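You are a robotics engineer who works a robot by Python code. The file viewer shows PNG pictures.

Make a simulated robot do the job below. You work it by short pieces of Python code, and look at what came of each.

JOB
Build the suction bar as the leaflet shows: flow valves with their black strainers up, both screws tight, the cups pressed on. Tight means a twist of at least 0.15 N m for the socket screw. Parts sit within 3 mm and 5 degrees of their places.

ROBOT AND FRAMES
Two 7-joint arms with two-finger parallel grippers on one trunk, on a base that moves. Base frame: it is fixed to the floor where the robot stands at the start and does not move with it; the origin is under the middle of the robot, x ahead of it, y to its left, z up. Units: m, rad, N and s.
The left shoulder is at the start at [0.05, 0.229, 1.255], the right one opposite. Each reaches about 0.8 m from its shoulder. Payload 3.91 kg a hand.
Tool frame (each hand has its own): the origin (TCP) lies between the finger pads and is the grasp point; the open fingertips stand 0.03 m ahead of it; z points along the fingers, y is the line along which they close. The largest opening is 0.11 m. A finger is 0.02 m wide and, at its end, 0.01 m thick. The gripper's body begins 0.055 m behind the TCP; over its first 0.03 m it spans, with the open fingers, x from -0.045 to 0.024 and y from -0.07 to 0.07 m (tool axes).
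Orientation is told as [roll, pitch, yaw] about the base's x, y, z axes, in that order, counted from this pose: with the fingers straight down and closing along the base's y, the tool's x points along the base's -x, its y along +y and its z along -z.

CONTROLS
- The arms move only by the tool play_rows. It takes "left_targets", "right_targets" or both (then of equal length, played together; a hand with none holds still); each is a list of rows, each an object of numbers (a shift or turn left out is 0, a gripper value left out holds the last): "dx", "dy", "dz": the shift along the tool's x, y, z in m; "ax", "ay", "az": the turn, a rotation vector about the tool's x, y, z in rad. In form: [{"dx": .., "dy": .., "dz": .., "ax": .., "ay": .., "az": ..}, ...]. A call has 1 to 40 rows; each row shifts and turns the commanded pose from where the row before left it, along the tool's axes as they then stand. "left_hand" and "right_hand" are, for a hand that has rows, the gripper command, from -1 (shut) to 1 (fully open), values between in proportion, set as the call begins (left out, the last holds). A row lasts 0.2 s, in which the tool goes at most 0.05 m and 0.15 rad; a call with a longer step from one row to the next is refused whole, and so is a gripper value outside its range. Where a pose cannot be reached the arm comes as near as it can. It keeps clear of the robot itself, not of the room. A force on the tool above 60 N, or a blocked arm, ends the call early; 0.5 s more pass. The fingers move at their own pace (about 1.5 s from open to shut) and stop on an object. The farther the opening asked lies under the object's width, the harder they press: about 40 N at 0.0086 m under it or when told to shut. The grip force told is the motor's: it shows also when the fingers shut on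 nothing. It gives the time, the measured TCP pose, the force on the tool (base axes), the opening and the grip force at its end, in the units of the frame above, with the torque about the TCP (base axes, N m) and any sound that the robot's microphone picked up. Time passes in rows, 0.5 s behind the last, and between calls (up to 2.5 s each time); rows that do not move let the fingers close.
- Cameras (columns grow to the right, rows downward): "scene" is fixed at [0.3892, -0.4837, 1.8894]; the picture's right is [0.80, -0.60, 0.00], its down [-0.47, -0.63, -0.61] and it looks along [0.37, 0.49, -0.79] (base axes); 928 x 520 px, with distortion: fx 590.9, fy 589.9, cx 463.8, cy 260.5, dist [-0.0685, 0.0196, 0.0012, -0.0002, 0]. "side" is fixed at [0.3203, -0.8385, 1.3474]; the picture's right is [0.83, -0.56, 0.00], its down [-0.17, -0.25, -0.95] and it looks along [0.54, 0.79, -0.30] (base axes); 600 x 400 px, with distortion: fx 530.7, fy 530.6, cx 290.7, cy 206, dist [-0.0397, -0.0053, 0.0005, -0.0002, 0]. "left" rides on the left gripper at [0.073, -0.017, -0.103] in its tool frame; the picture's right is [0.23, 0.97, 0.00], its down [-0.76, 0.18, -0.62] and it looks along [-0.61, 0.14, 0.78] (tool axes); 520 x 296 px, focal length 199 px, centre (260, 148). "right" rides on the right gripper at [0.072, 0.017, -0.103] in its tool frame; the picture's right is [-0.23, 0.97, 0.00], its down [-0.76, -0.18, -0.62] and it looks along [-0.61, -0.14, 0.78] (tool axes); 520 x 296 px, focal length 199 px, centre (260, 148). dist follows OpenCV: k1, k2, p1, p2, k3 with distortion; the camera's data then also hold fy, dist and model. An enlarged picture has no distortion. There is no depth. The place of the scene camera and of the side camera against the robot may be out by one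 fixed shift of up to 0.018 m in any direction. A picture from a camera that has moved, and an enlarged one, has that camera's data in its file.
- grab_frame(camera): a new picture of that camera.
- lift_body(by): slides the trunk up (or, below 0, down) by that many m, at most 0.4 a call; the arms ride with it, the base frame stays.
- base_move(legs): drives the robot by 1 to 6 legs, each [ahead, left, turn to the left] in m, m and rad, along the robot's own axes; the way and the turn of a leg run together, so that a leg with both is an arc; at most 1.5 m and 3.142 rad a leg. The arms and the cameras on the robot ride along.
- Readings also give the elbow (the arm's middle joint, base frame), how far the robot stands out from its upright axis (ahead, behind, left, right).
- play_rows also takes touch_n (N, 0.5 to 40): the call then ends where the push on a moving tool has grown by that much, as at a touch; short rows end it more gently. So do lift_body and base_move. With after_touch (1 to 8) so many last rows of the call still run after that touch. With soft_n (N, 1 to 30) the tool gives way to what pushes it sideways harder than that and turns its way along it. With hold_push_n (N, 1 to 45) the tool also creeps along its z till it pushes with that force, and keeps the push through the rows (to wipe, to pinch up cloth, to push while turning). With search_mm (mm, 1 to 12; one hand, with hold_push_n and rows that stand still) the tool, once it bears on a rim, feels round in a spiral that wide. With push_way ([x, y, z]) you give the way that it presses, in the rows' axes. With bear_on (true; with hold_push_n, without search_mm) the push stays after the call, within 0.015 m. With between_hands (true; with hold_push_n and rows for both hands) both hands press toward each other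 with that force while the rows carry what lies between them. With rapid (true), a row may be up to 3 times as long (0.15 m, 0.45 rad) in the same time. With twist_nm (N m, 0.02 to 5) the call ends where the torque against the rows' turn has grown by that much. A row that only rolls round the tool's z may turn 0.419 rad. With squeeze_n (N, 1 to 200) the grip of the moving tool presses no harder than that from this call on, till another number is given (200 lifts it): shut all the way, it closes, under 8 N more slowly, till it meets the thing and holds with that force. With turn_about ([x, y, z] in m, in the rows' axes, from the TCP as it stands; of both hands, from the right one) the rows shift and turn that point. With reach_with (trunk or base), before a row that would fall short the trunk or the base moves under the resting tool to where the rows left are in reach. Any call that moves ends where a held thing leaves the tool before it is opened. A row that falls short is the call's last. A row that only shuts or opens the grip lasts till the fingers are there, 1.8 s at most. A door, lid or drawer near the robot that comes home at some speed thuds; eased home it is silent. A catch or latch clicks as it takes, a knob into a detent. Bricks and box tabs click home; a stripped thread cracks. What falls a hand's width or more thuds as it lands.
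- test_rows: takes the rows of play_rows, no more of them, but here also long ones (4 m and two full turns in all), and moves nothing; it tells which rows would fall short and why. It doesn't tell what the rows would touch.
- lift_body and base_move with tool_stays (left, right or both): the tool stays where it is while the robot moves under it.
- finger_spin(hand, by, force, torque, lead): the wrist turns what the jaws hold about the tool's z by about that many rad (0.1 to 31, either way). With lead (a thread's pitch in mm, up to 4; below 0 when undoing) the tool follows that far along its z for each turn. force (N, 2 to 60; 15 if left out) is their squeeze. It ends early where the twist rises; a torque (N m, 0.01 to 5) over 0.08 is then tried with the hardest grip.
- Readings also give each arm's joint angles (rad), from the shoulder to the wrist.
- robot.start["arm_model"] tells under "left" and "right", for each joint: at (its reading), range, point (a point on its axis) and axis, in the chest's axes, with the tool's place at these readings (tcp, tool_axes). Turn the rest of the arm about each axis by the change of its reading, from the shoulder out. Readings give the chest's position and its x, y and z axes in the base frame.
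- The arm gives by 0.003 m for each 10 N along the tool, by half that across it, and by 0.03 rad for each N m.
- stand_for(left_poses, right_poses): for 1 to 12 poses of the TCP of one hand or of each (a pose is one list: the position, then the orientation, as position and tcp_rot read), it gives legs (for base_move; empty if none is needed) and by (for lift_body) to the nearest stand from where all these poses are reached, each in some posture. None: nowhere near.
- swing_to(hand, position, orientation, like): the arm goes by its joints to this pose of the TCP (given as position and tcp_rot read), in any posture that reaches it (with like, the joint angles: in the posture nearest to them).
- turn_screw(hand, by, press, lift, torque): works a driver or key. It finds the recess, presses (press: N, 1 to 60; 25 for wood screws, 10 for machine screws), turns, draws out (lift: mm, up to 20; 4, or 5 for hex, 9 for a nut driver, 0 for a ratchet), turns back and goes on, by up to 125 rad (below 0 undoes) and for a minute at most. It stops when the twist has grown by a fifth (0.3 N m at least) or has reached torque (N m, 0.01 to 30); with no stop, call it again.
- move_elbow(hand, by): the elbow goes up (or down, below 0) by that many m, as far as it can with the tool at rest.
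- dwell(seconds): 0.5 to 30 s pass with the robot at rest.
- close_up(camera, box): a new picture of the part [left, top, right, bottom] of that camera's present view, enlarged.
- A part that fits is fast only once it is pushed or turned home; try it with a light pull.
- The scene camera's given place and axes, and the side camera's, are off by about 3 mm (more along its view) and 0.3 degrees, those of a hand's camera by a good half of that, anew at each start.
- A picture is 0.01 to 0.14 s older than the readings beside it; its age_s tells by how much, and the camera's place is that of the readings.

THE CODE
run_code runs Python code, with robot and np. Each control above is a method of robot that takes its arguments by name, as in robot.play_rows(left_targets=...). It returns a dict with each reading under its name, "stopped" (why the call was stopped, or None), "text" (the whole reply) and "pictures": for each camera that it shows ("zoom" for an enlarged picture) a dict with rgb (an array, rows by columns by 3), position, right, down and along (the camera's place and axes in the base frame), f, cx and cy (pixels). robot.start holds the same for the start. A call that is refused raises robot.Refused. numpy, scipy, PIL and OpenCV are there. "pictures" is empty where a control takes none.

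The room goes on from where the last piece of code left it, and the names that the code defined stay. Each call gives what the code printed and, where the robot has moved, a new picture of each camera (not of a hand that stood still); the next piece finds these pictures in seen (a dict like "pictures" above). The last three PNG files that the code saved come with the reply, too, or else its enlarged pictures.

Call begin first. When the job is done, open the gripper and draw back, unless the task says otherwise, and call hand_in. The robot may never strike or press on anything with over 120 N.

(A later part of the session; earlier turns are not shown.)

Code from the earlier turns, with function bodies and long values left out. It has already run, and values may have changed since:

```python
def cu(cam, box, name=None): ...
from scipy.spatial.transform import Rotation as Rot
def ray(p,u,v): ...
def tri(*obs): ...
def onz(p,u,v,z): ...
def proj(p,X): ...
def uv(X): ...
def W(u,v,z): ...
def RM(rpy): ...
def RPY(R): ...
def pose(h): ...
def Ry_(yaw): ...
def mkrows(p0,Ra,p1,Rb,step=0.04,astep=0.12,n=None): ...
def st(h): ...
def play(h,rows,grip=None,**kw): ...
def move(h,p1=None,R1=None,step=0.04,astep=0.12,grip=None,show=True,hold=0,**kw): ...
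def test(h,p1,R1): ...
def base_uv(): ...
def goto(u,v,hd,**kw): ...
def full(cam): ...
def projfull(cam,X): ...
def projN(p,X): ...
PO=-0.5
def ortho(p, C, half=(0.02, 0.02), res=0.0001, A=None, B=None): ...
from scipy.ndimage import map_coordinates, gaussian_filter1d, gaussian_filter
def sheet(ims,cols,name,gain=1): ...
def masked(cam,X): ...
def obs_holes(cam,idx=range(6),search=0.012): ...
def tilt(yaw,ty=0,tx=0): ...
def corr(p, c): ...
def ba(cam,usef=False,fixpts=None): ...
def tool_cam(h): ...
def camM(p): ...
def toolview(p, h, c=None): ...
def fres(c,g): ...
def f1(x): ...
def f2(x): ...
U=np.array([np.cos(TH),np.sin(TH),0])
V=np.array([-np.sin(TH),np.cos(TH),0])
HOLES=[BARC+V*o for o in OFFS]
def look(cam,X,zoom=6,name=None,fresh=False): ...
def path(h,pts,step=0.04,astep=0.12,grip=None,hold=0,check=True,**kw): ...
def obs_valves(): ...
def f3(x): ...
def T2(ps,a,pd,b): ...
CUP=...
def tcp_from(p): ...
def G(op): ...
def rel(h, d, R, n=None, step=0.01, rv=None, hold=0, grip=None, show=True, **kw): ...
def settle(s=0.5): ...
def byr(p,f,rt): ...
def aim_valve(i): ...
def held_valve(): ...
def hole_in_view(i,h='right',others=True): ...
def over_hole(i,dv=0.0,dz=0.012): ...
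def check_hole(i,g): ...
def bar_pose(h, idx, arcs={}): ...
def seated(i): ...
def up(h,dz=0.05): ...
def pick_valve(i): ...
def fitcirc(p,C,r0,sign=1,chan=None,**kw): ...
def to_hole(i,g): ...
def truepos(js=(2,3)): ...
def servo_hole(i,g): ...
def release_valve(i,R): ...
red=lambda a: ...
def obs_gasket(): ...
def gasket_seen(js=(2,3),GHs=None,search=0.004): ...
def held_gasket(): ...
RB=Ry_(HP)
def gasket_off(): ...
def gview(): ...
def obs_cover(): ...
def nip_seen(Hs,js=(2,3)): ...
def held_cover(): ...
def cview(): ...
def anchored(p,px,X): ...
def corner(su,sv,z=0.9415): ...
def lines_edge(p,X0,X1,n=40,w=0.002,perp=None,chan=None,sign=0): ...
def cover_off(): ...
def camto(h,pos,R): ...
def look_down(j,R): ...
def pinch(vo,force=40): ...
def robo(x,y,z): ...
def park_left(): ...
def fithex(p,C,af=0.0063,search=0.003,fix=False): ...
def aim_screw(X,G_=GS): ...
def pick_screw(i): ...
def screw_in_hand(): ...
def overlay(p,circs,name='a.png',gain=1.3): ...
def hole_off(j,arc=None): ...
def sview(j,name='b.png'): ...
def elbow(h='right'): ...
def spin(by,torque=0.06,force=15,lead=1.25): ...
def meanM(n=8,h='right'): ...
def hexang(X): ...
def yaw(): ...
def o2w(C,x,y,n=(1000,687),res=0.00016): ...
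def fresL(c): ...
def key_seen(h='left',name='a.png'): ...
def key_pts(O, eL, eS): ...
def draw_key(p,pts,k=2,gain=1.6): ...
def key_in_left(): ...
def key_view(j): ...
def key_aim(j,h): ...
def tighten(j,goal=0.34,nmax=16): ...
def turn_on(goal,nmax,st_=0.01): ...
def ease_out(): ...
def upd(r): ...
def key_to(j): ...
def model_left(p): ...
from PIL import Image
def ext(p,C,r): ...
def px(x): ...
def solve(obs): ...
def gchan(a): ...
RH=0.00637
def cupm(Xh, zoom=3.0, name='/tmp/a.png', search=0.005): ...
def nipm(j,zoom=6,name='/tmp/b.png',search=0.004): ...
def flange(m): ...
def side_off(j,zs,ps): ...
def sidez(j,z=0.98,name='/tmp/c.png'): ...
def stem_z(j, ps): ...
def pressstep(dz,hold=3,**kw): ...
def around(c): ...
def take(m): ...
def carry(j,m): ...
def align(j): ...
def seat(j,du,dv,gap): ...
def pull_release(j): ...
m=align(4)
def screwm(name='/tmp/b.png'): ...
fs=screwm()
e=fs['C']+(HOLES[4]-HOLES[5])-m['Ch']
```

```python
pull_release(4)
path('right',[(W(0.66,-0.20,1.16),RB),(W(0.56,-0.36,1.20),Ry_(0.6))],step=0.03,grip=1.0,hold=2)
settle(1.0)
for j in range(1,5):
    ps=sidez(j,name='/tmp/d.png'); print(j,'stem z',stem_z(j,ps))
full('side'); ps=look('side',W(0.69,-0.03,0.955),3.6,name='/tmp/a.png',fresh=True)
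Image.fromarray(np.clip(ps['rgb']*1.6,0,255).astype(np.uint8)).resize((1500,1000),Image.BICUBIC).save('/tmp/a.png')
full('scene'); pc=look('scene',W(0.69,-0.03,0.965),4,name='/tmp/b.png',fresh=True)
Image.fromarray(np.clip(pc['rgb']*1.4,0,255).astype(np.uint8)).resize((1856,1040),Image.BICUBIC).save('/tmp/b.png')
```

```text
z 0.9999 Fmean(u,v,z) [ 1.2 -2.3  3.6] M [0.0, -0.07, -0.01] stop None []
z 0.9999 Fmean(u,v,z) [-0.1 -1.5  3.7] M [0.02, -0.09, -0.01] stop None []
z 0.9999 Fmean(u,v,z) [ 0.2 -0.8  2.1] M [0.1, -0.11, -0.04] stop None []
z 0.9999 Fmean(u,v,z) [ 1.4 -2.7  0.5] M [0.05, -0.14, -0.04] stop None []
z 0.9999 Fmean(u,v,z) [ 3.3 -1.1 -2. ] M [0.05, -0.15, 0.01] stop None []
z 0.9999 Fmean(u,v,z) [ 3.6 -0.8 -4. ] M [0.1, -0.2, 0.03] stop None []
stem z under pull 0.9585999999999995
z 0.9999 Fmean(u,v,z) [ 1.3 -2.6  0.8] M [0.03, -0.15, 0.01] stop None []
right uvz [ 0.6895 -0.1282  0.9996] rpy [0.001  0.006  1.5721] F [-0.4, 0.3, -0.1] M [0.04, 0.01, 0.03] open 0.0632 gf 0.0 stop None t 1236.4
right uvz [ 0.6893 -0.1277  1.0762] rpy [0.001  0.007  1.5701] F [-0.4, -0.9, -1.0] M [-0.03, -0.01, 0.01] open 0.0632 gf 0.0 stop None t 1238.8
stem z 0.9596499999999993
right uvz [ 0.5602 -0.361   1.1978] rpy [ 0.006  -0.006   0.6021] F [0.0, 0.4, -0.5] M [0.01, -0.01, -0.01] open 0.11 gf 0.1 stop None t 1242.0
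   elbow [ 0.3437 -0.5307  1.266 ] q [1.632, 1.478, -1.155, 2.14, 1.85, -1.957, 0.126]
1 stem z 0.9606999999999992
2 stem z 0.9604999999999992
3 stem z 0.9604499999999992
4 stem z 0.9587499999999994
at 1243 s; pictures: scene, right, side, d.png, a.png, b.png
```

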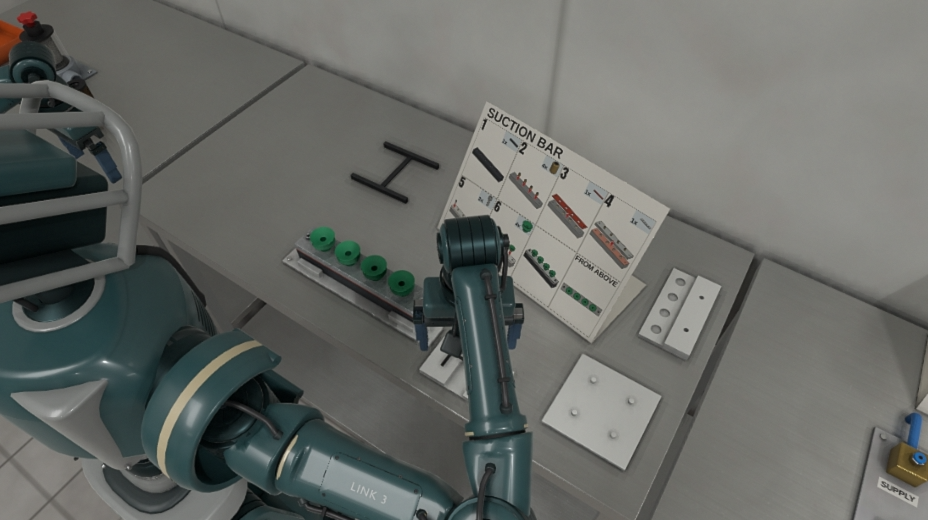

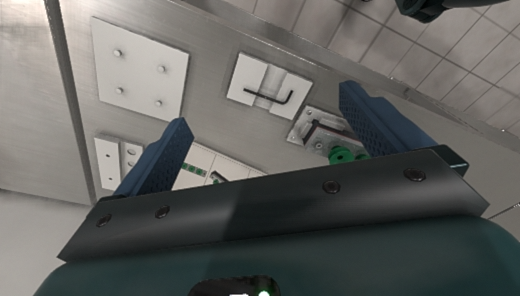

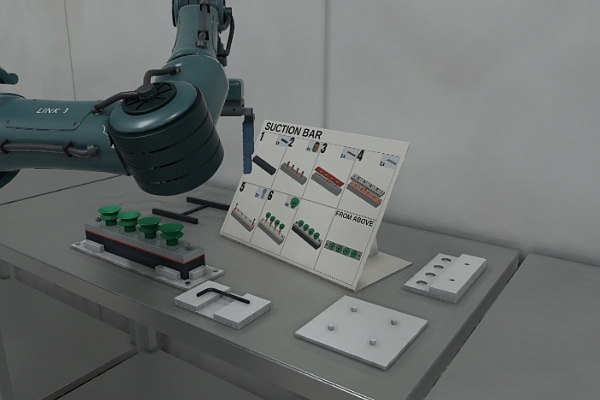

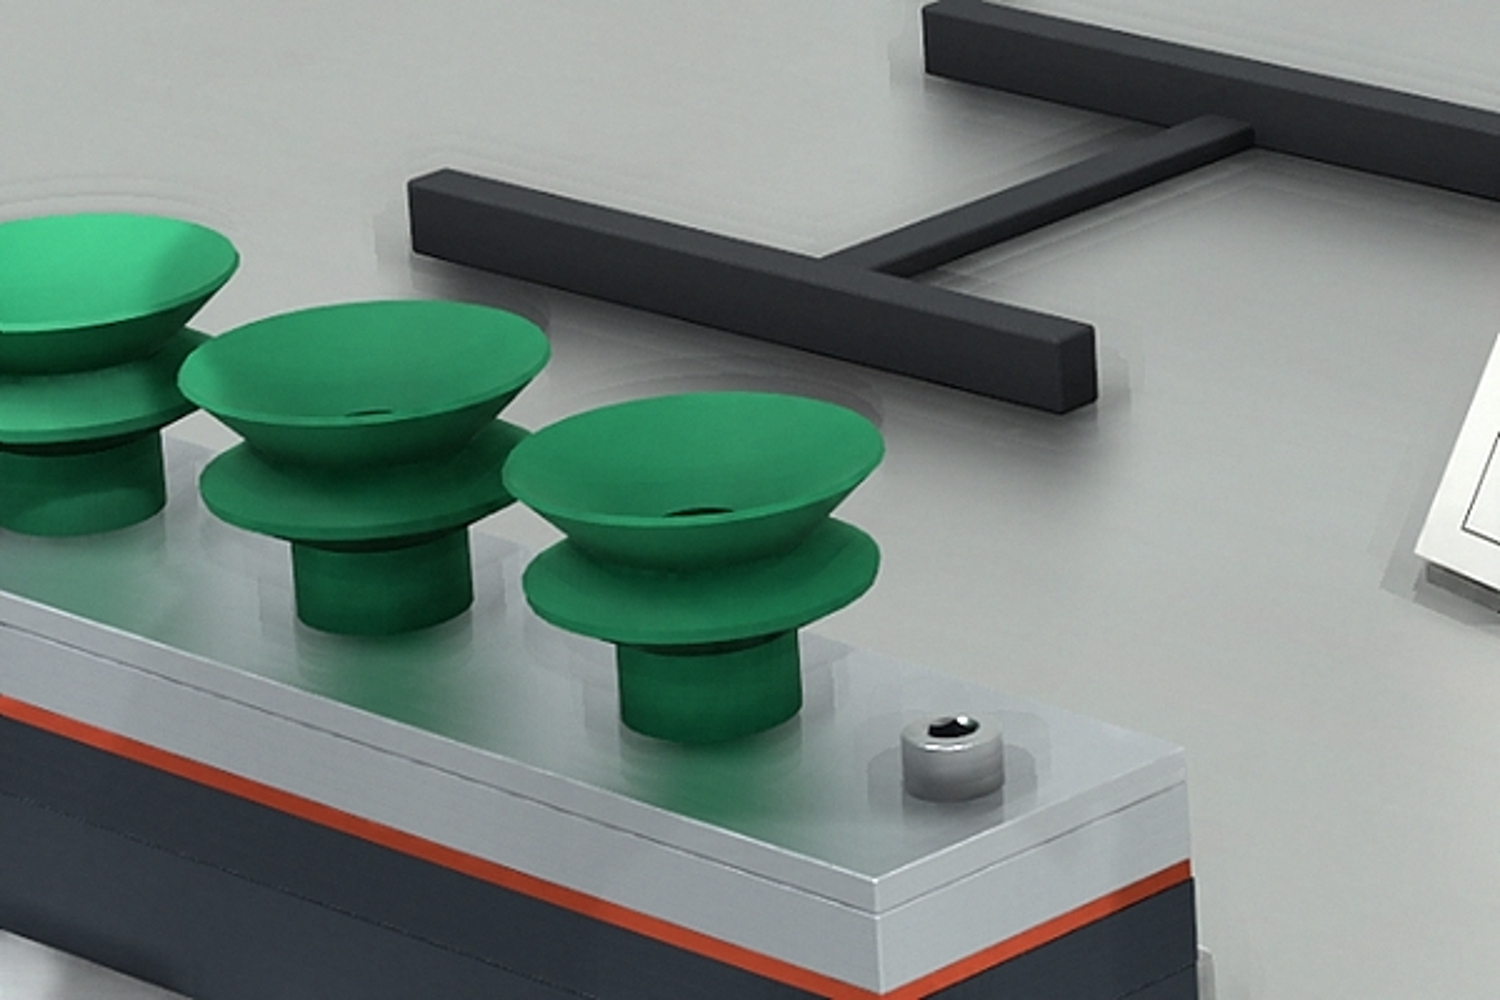

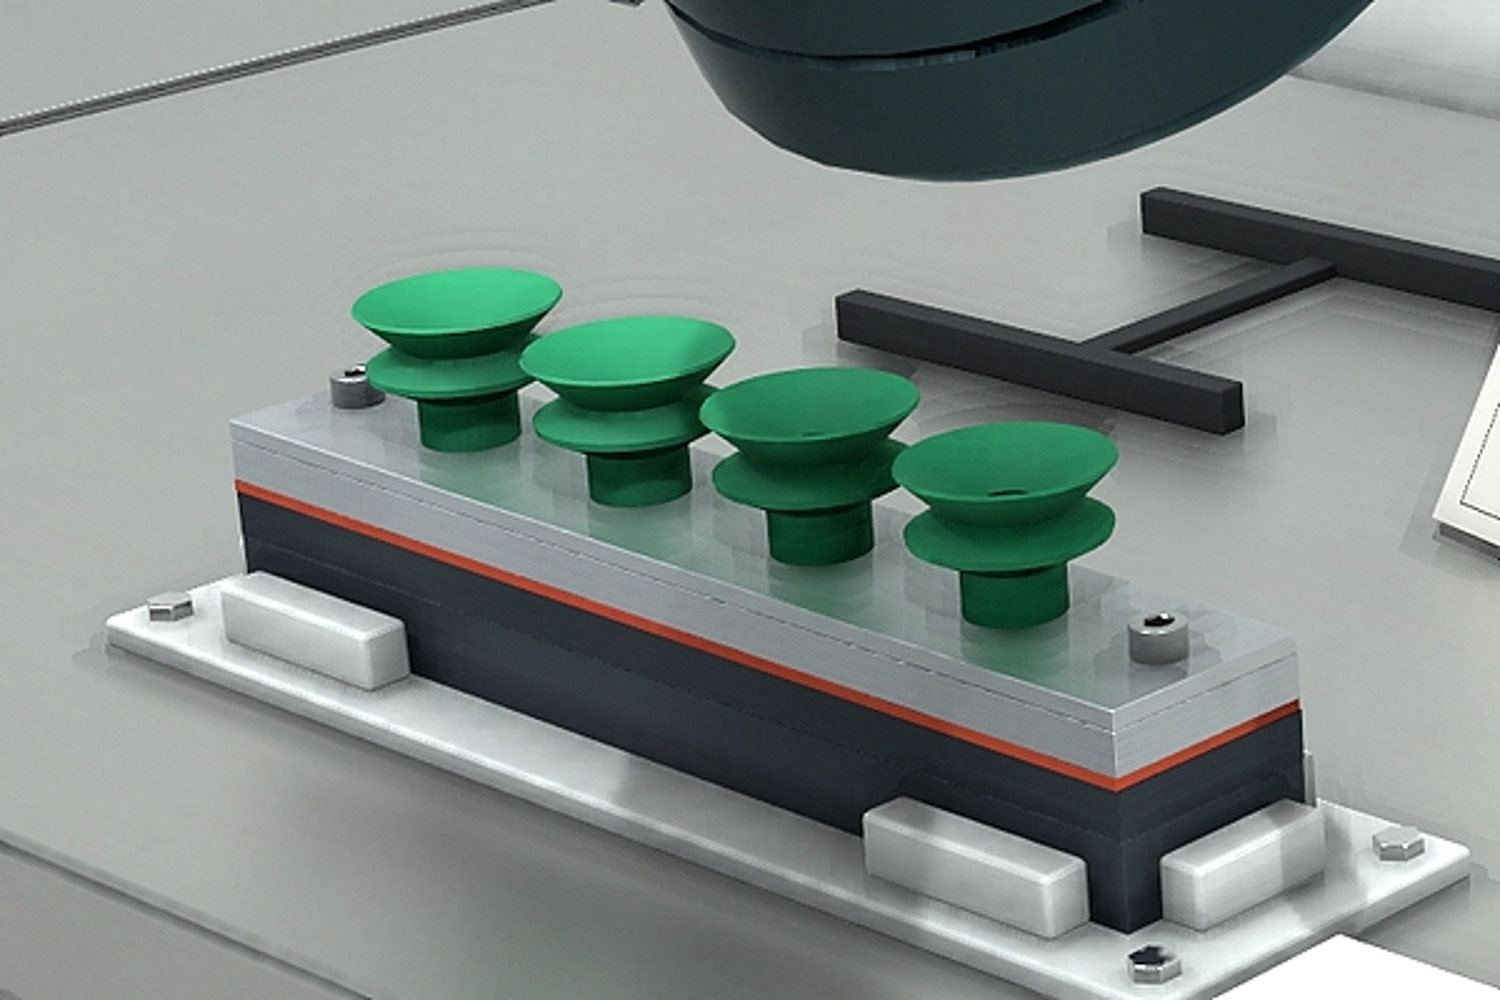

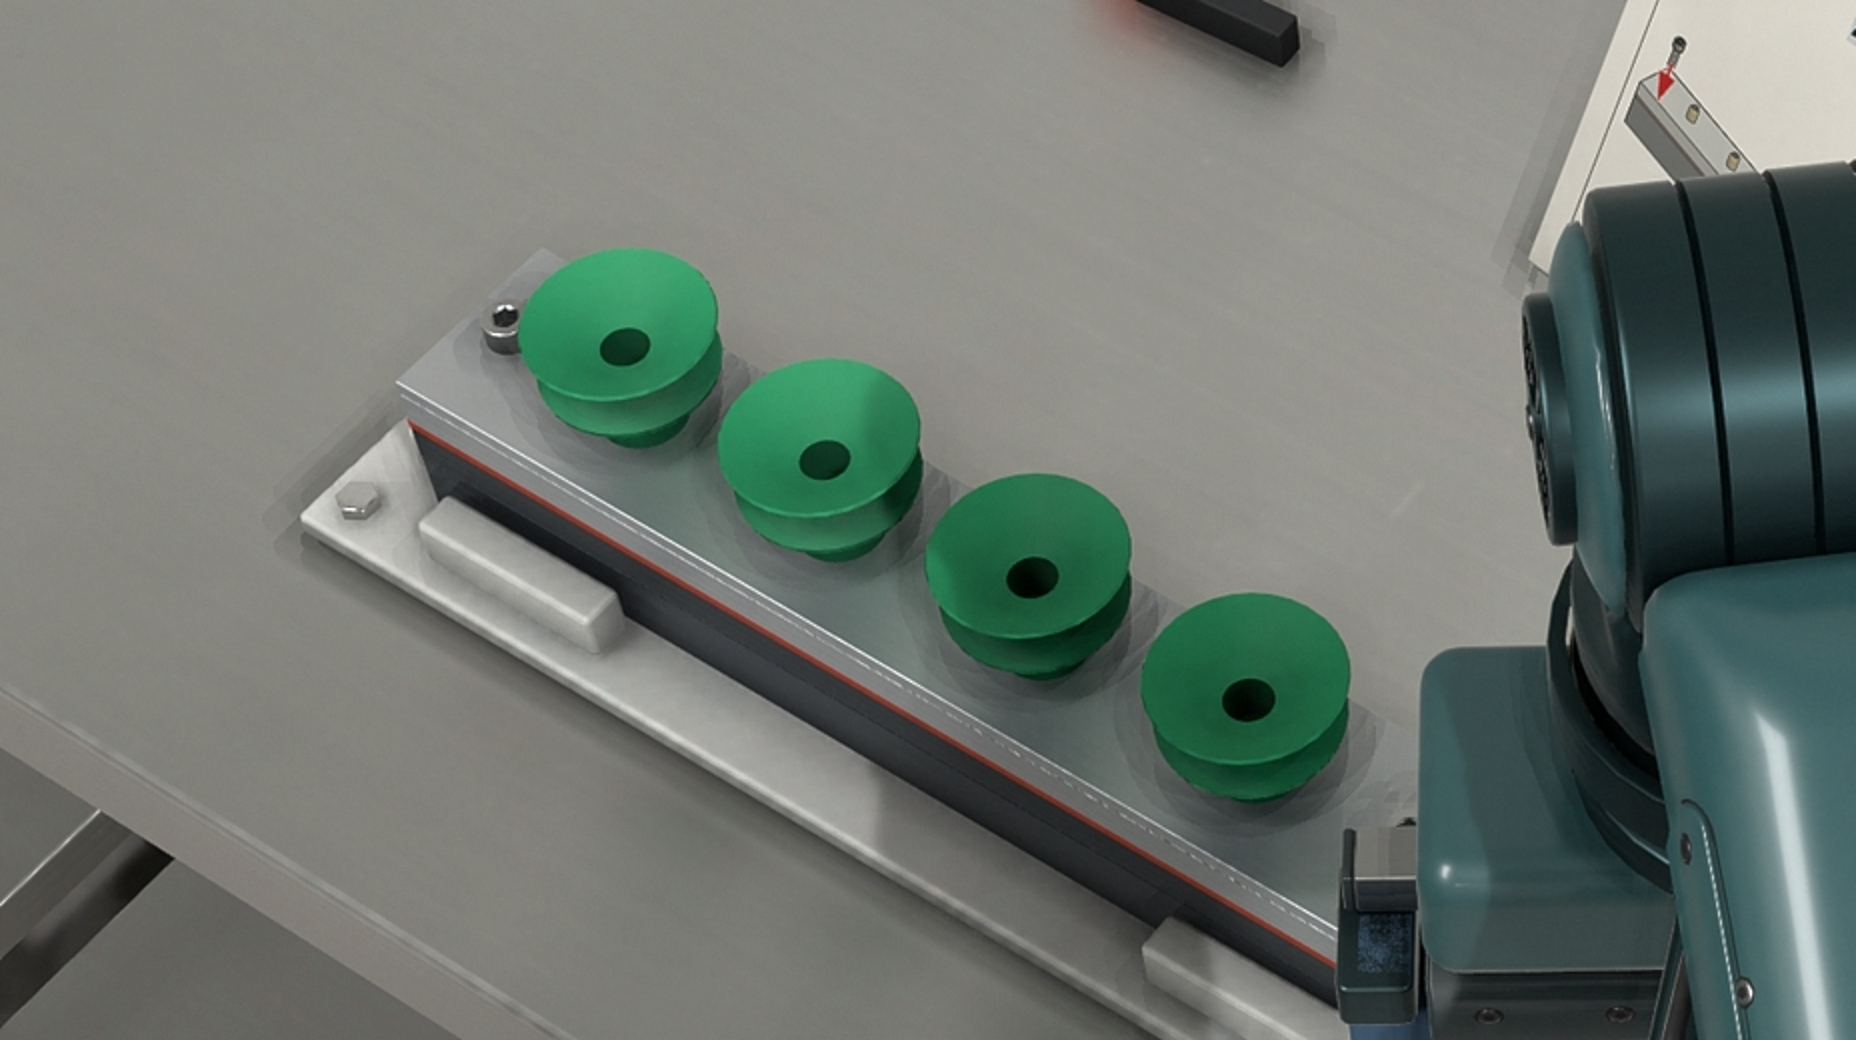

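```python
r=goto(0.05,0.0,0.01); st('right'); st('left')
settle(2.0)
full('scene'); full('side')
out=[]
for j in range(1,5):
    X=np.array([HOLES[j][0],HOLES[j][1],0.9865])
    pc=look('scene',X,6,name='/tmp/d.png',fresh=True)
    fh=fitcirc(pc,X,RH,search=0.003,dr=0.001)
    ps=look('side',X,6,name='/tmp/d.png',fresh=True)
    # far rim of the lip in the side picture
    ray=X-ps['position']; ray[2]=0; ray/=np.linalg.norm(ray)
    g=gchan(ps['rgb'].astype(float)); zz=[]
    for ang in (-0.1,0.1,0.3,0.5):
        e=Rot.from_rotvec([0,0,-ang]).apply(ray)
        zs=np.arange(0.990,1.002,0.00005); P=np.array([[fh['C'][0],fh['C'][1],z] for z in zs])+0.0245*e; q=projN(ps,P)+PO
        s=gaussian_filter1d(map_coordinates(g,[q[:,1],q[:,0]],order=1),3,order=1); zz.append(zs[s.argmin()])
    print(j,'hole uv',uv(fh['C']),'q',fh['q'],'lip z',np.round(zz,4),'stem z',round(stem_z(j,ps),4))
a=robot.start['pictures']['scene']['rgb']; b=robot.grab_frame(camera='scene')['pictures']['scene']['rgb']
Image.fromarray(np.clip(np.vstack([a,b])*1.25,0,255).astype(np.uint8)).resize((1392,1560),Image.BICUBIC).save('/tmp/a.png')
d=np.abs(gaussian_filter(a.astype(float).mean(2),1)-gaussian_filter(b.astype(float).mean(2),1))
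Image.fromarray(np.clip(d*5,0,255).astype(np.uint8)).resize((1392,780)).save('/tmp/b.png')
full('scene'); pc=look('scene',W(0.68,-0.11,0.95),3,name='/tmp/c.png',fresh=True)
Image.fromarray(np.clip(pc['rgb']*1.4,0,255).astype(np.uint8)).resize((1856,1040),Image.BICUBIC).save('/tmp/c.png')
```

```text
base [0.0551 0.0007 0.0031] None [0.367, 0.295, 0.599, 0.599]
right uvz [ 0.3718 -0.366   1.1974] rpy [ 0.007  -0.007   0.6011] F [0.2, 0.5, -0.1] M [0.0, -0.02, 0.02] open 0.11 gf 0.1 stop None t 1244.8
left uvz [0.317  0.4219 1.1803] rpy [ 0.003   0.002  -0.0099] F [-0.5, 0.0, -0.7] M [-0.02, 0.01, 0.02] open 0.1099 gf 0.1 stop None t 1244.8
1 hole uv [0.6904 0.0686 0.9865] q 1.0 lip z [0.9972 0.9974 0.9973 0.9973] stem z 0.9605
2 hole uv [0.6901 0.0024 0.9865] q 1.0 lip z [0.9973 0.9973 0.9974 0.9973] stem z 0.9606
3 hole uv [ 0.6898 -0.0639  0.9865] q 1.0 lip z [0.9973 0.9974 0.9975 0.9974] stem z 0.9605
4 hole uv [ 0.6893 -0.1301  0.9865] q 1.0 lip z [0.9973 0.9973 0.9973 0.9973] stem z 0.9601
at 1247 s; pictures: scene, right, left, side, a.png, b.png, c.png
```

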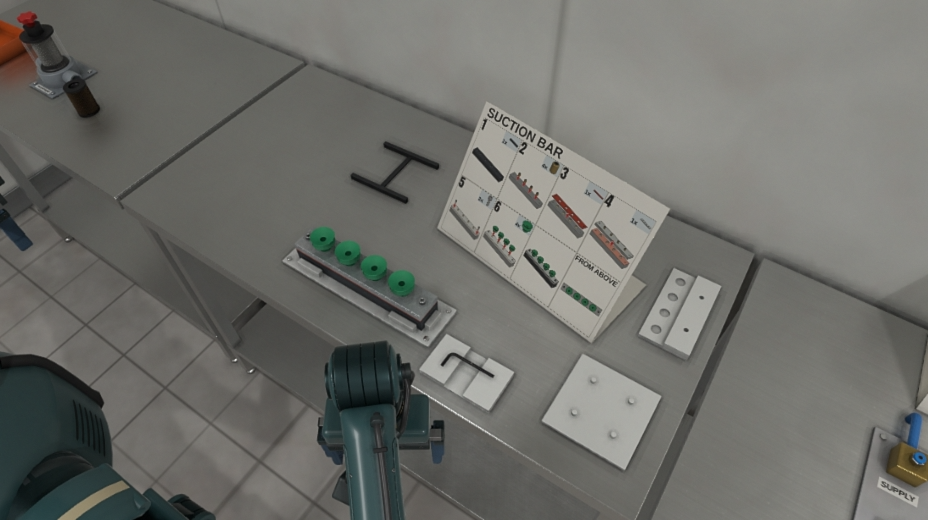

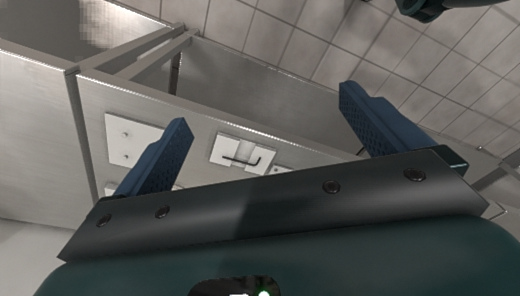

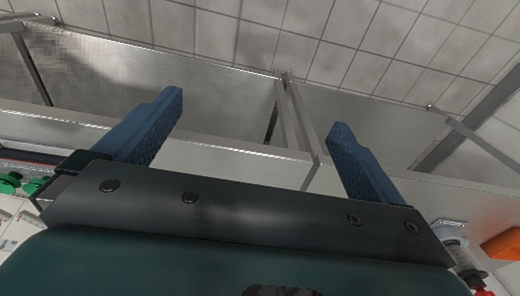

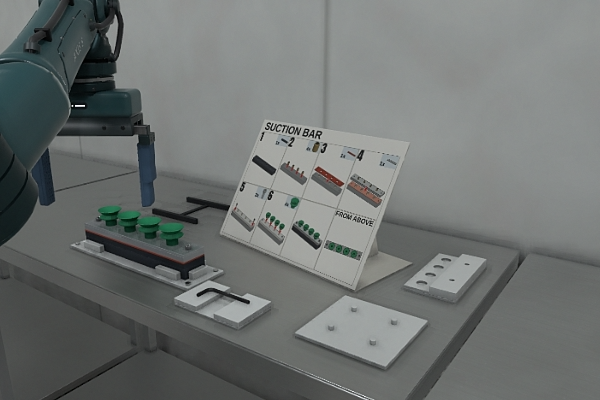

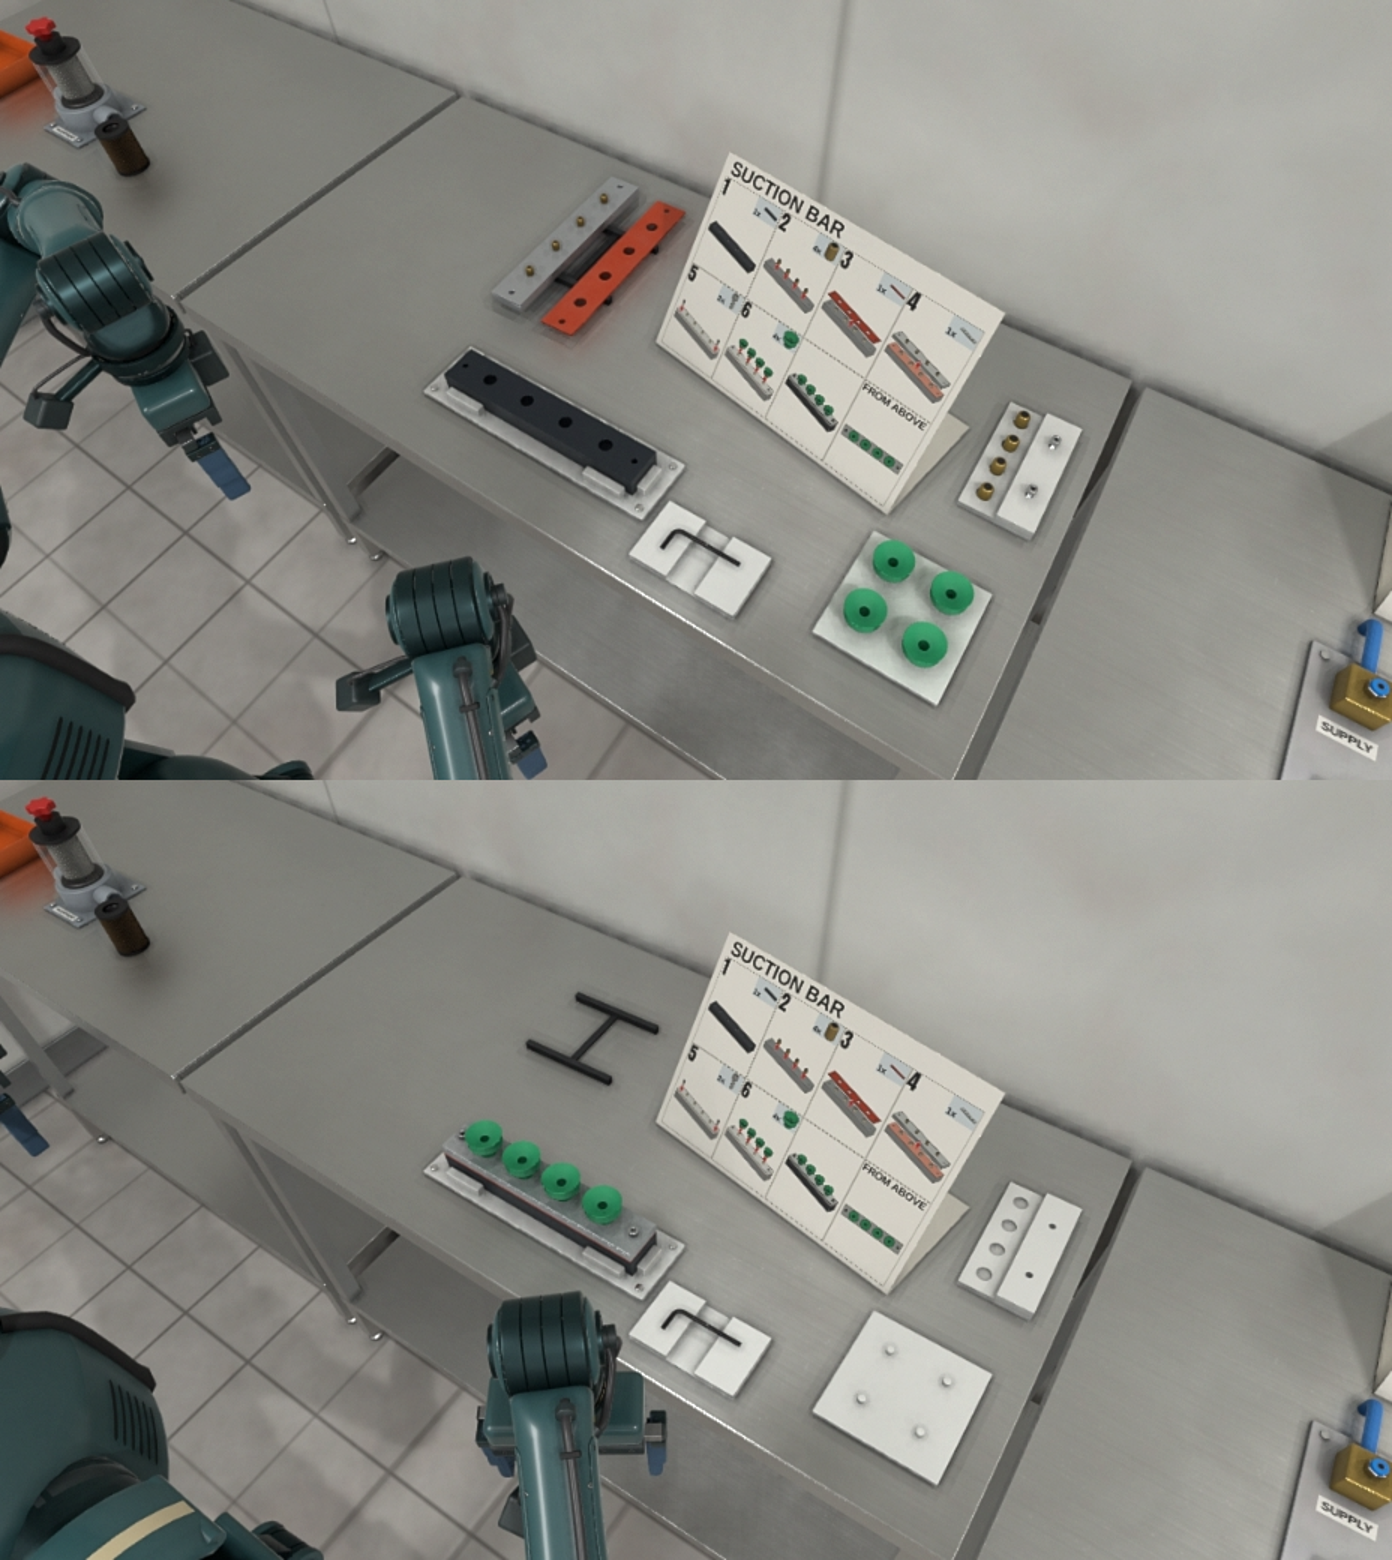

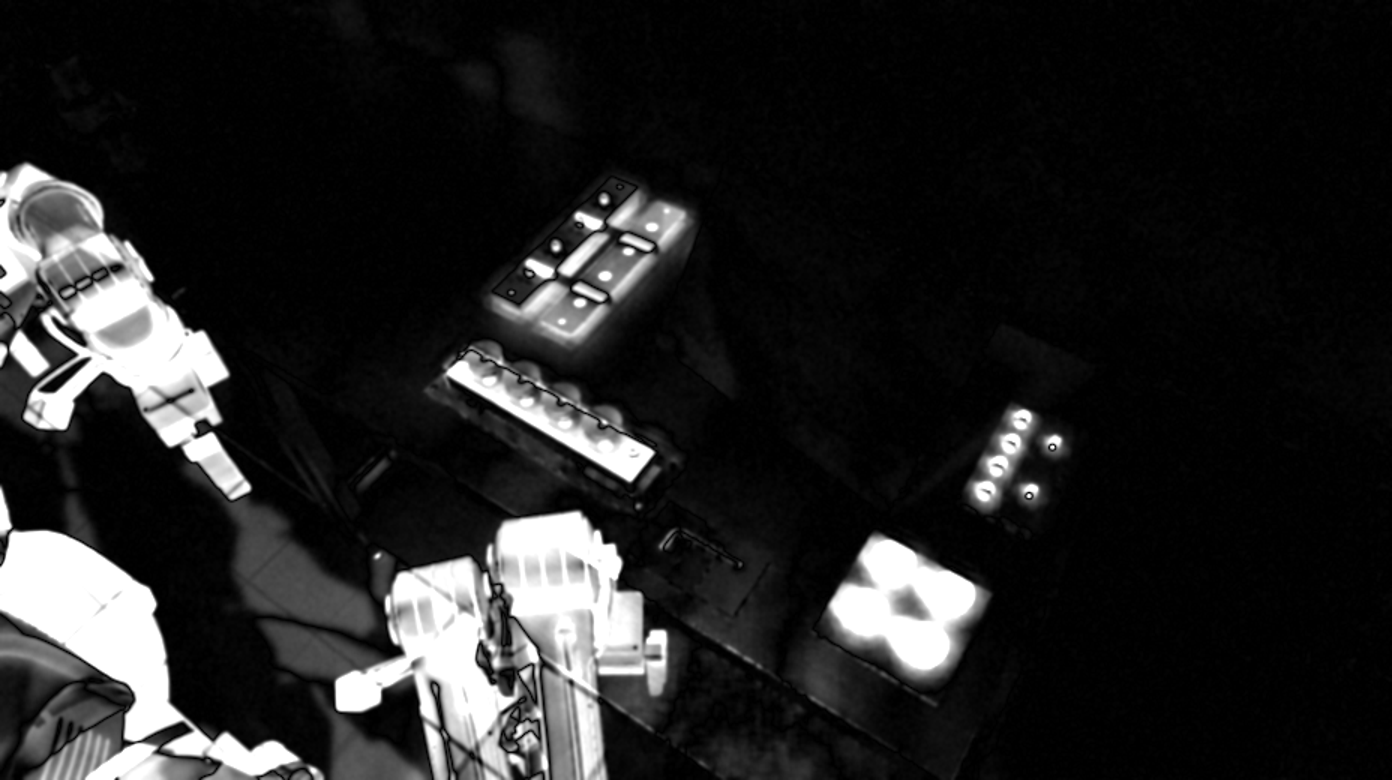

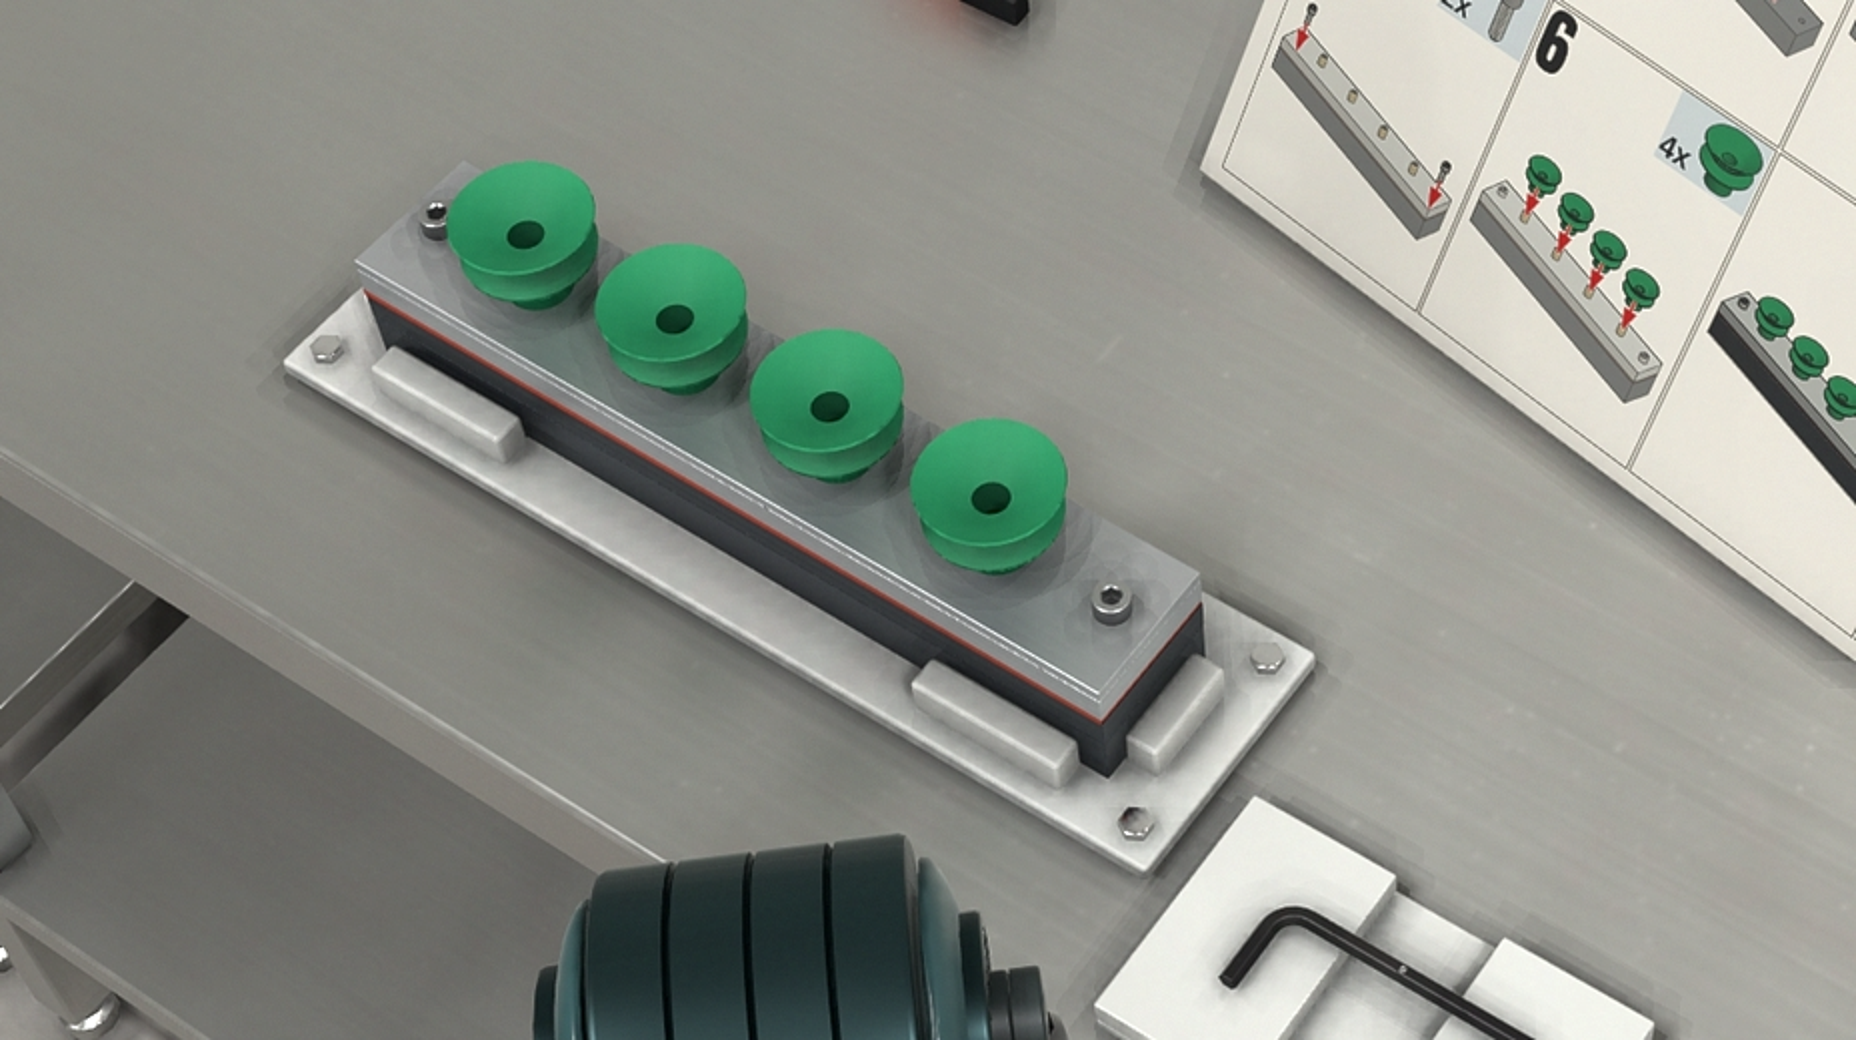

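Request:
hand_in()

```text
Handed in.
```

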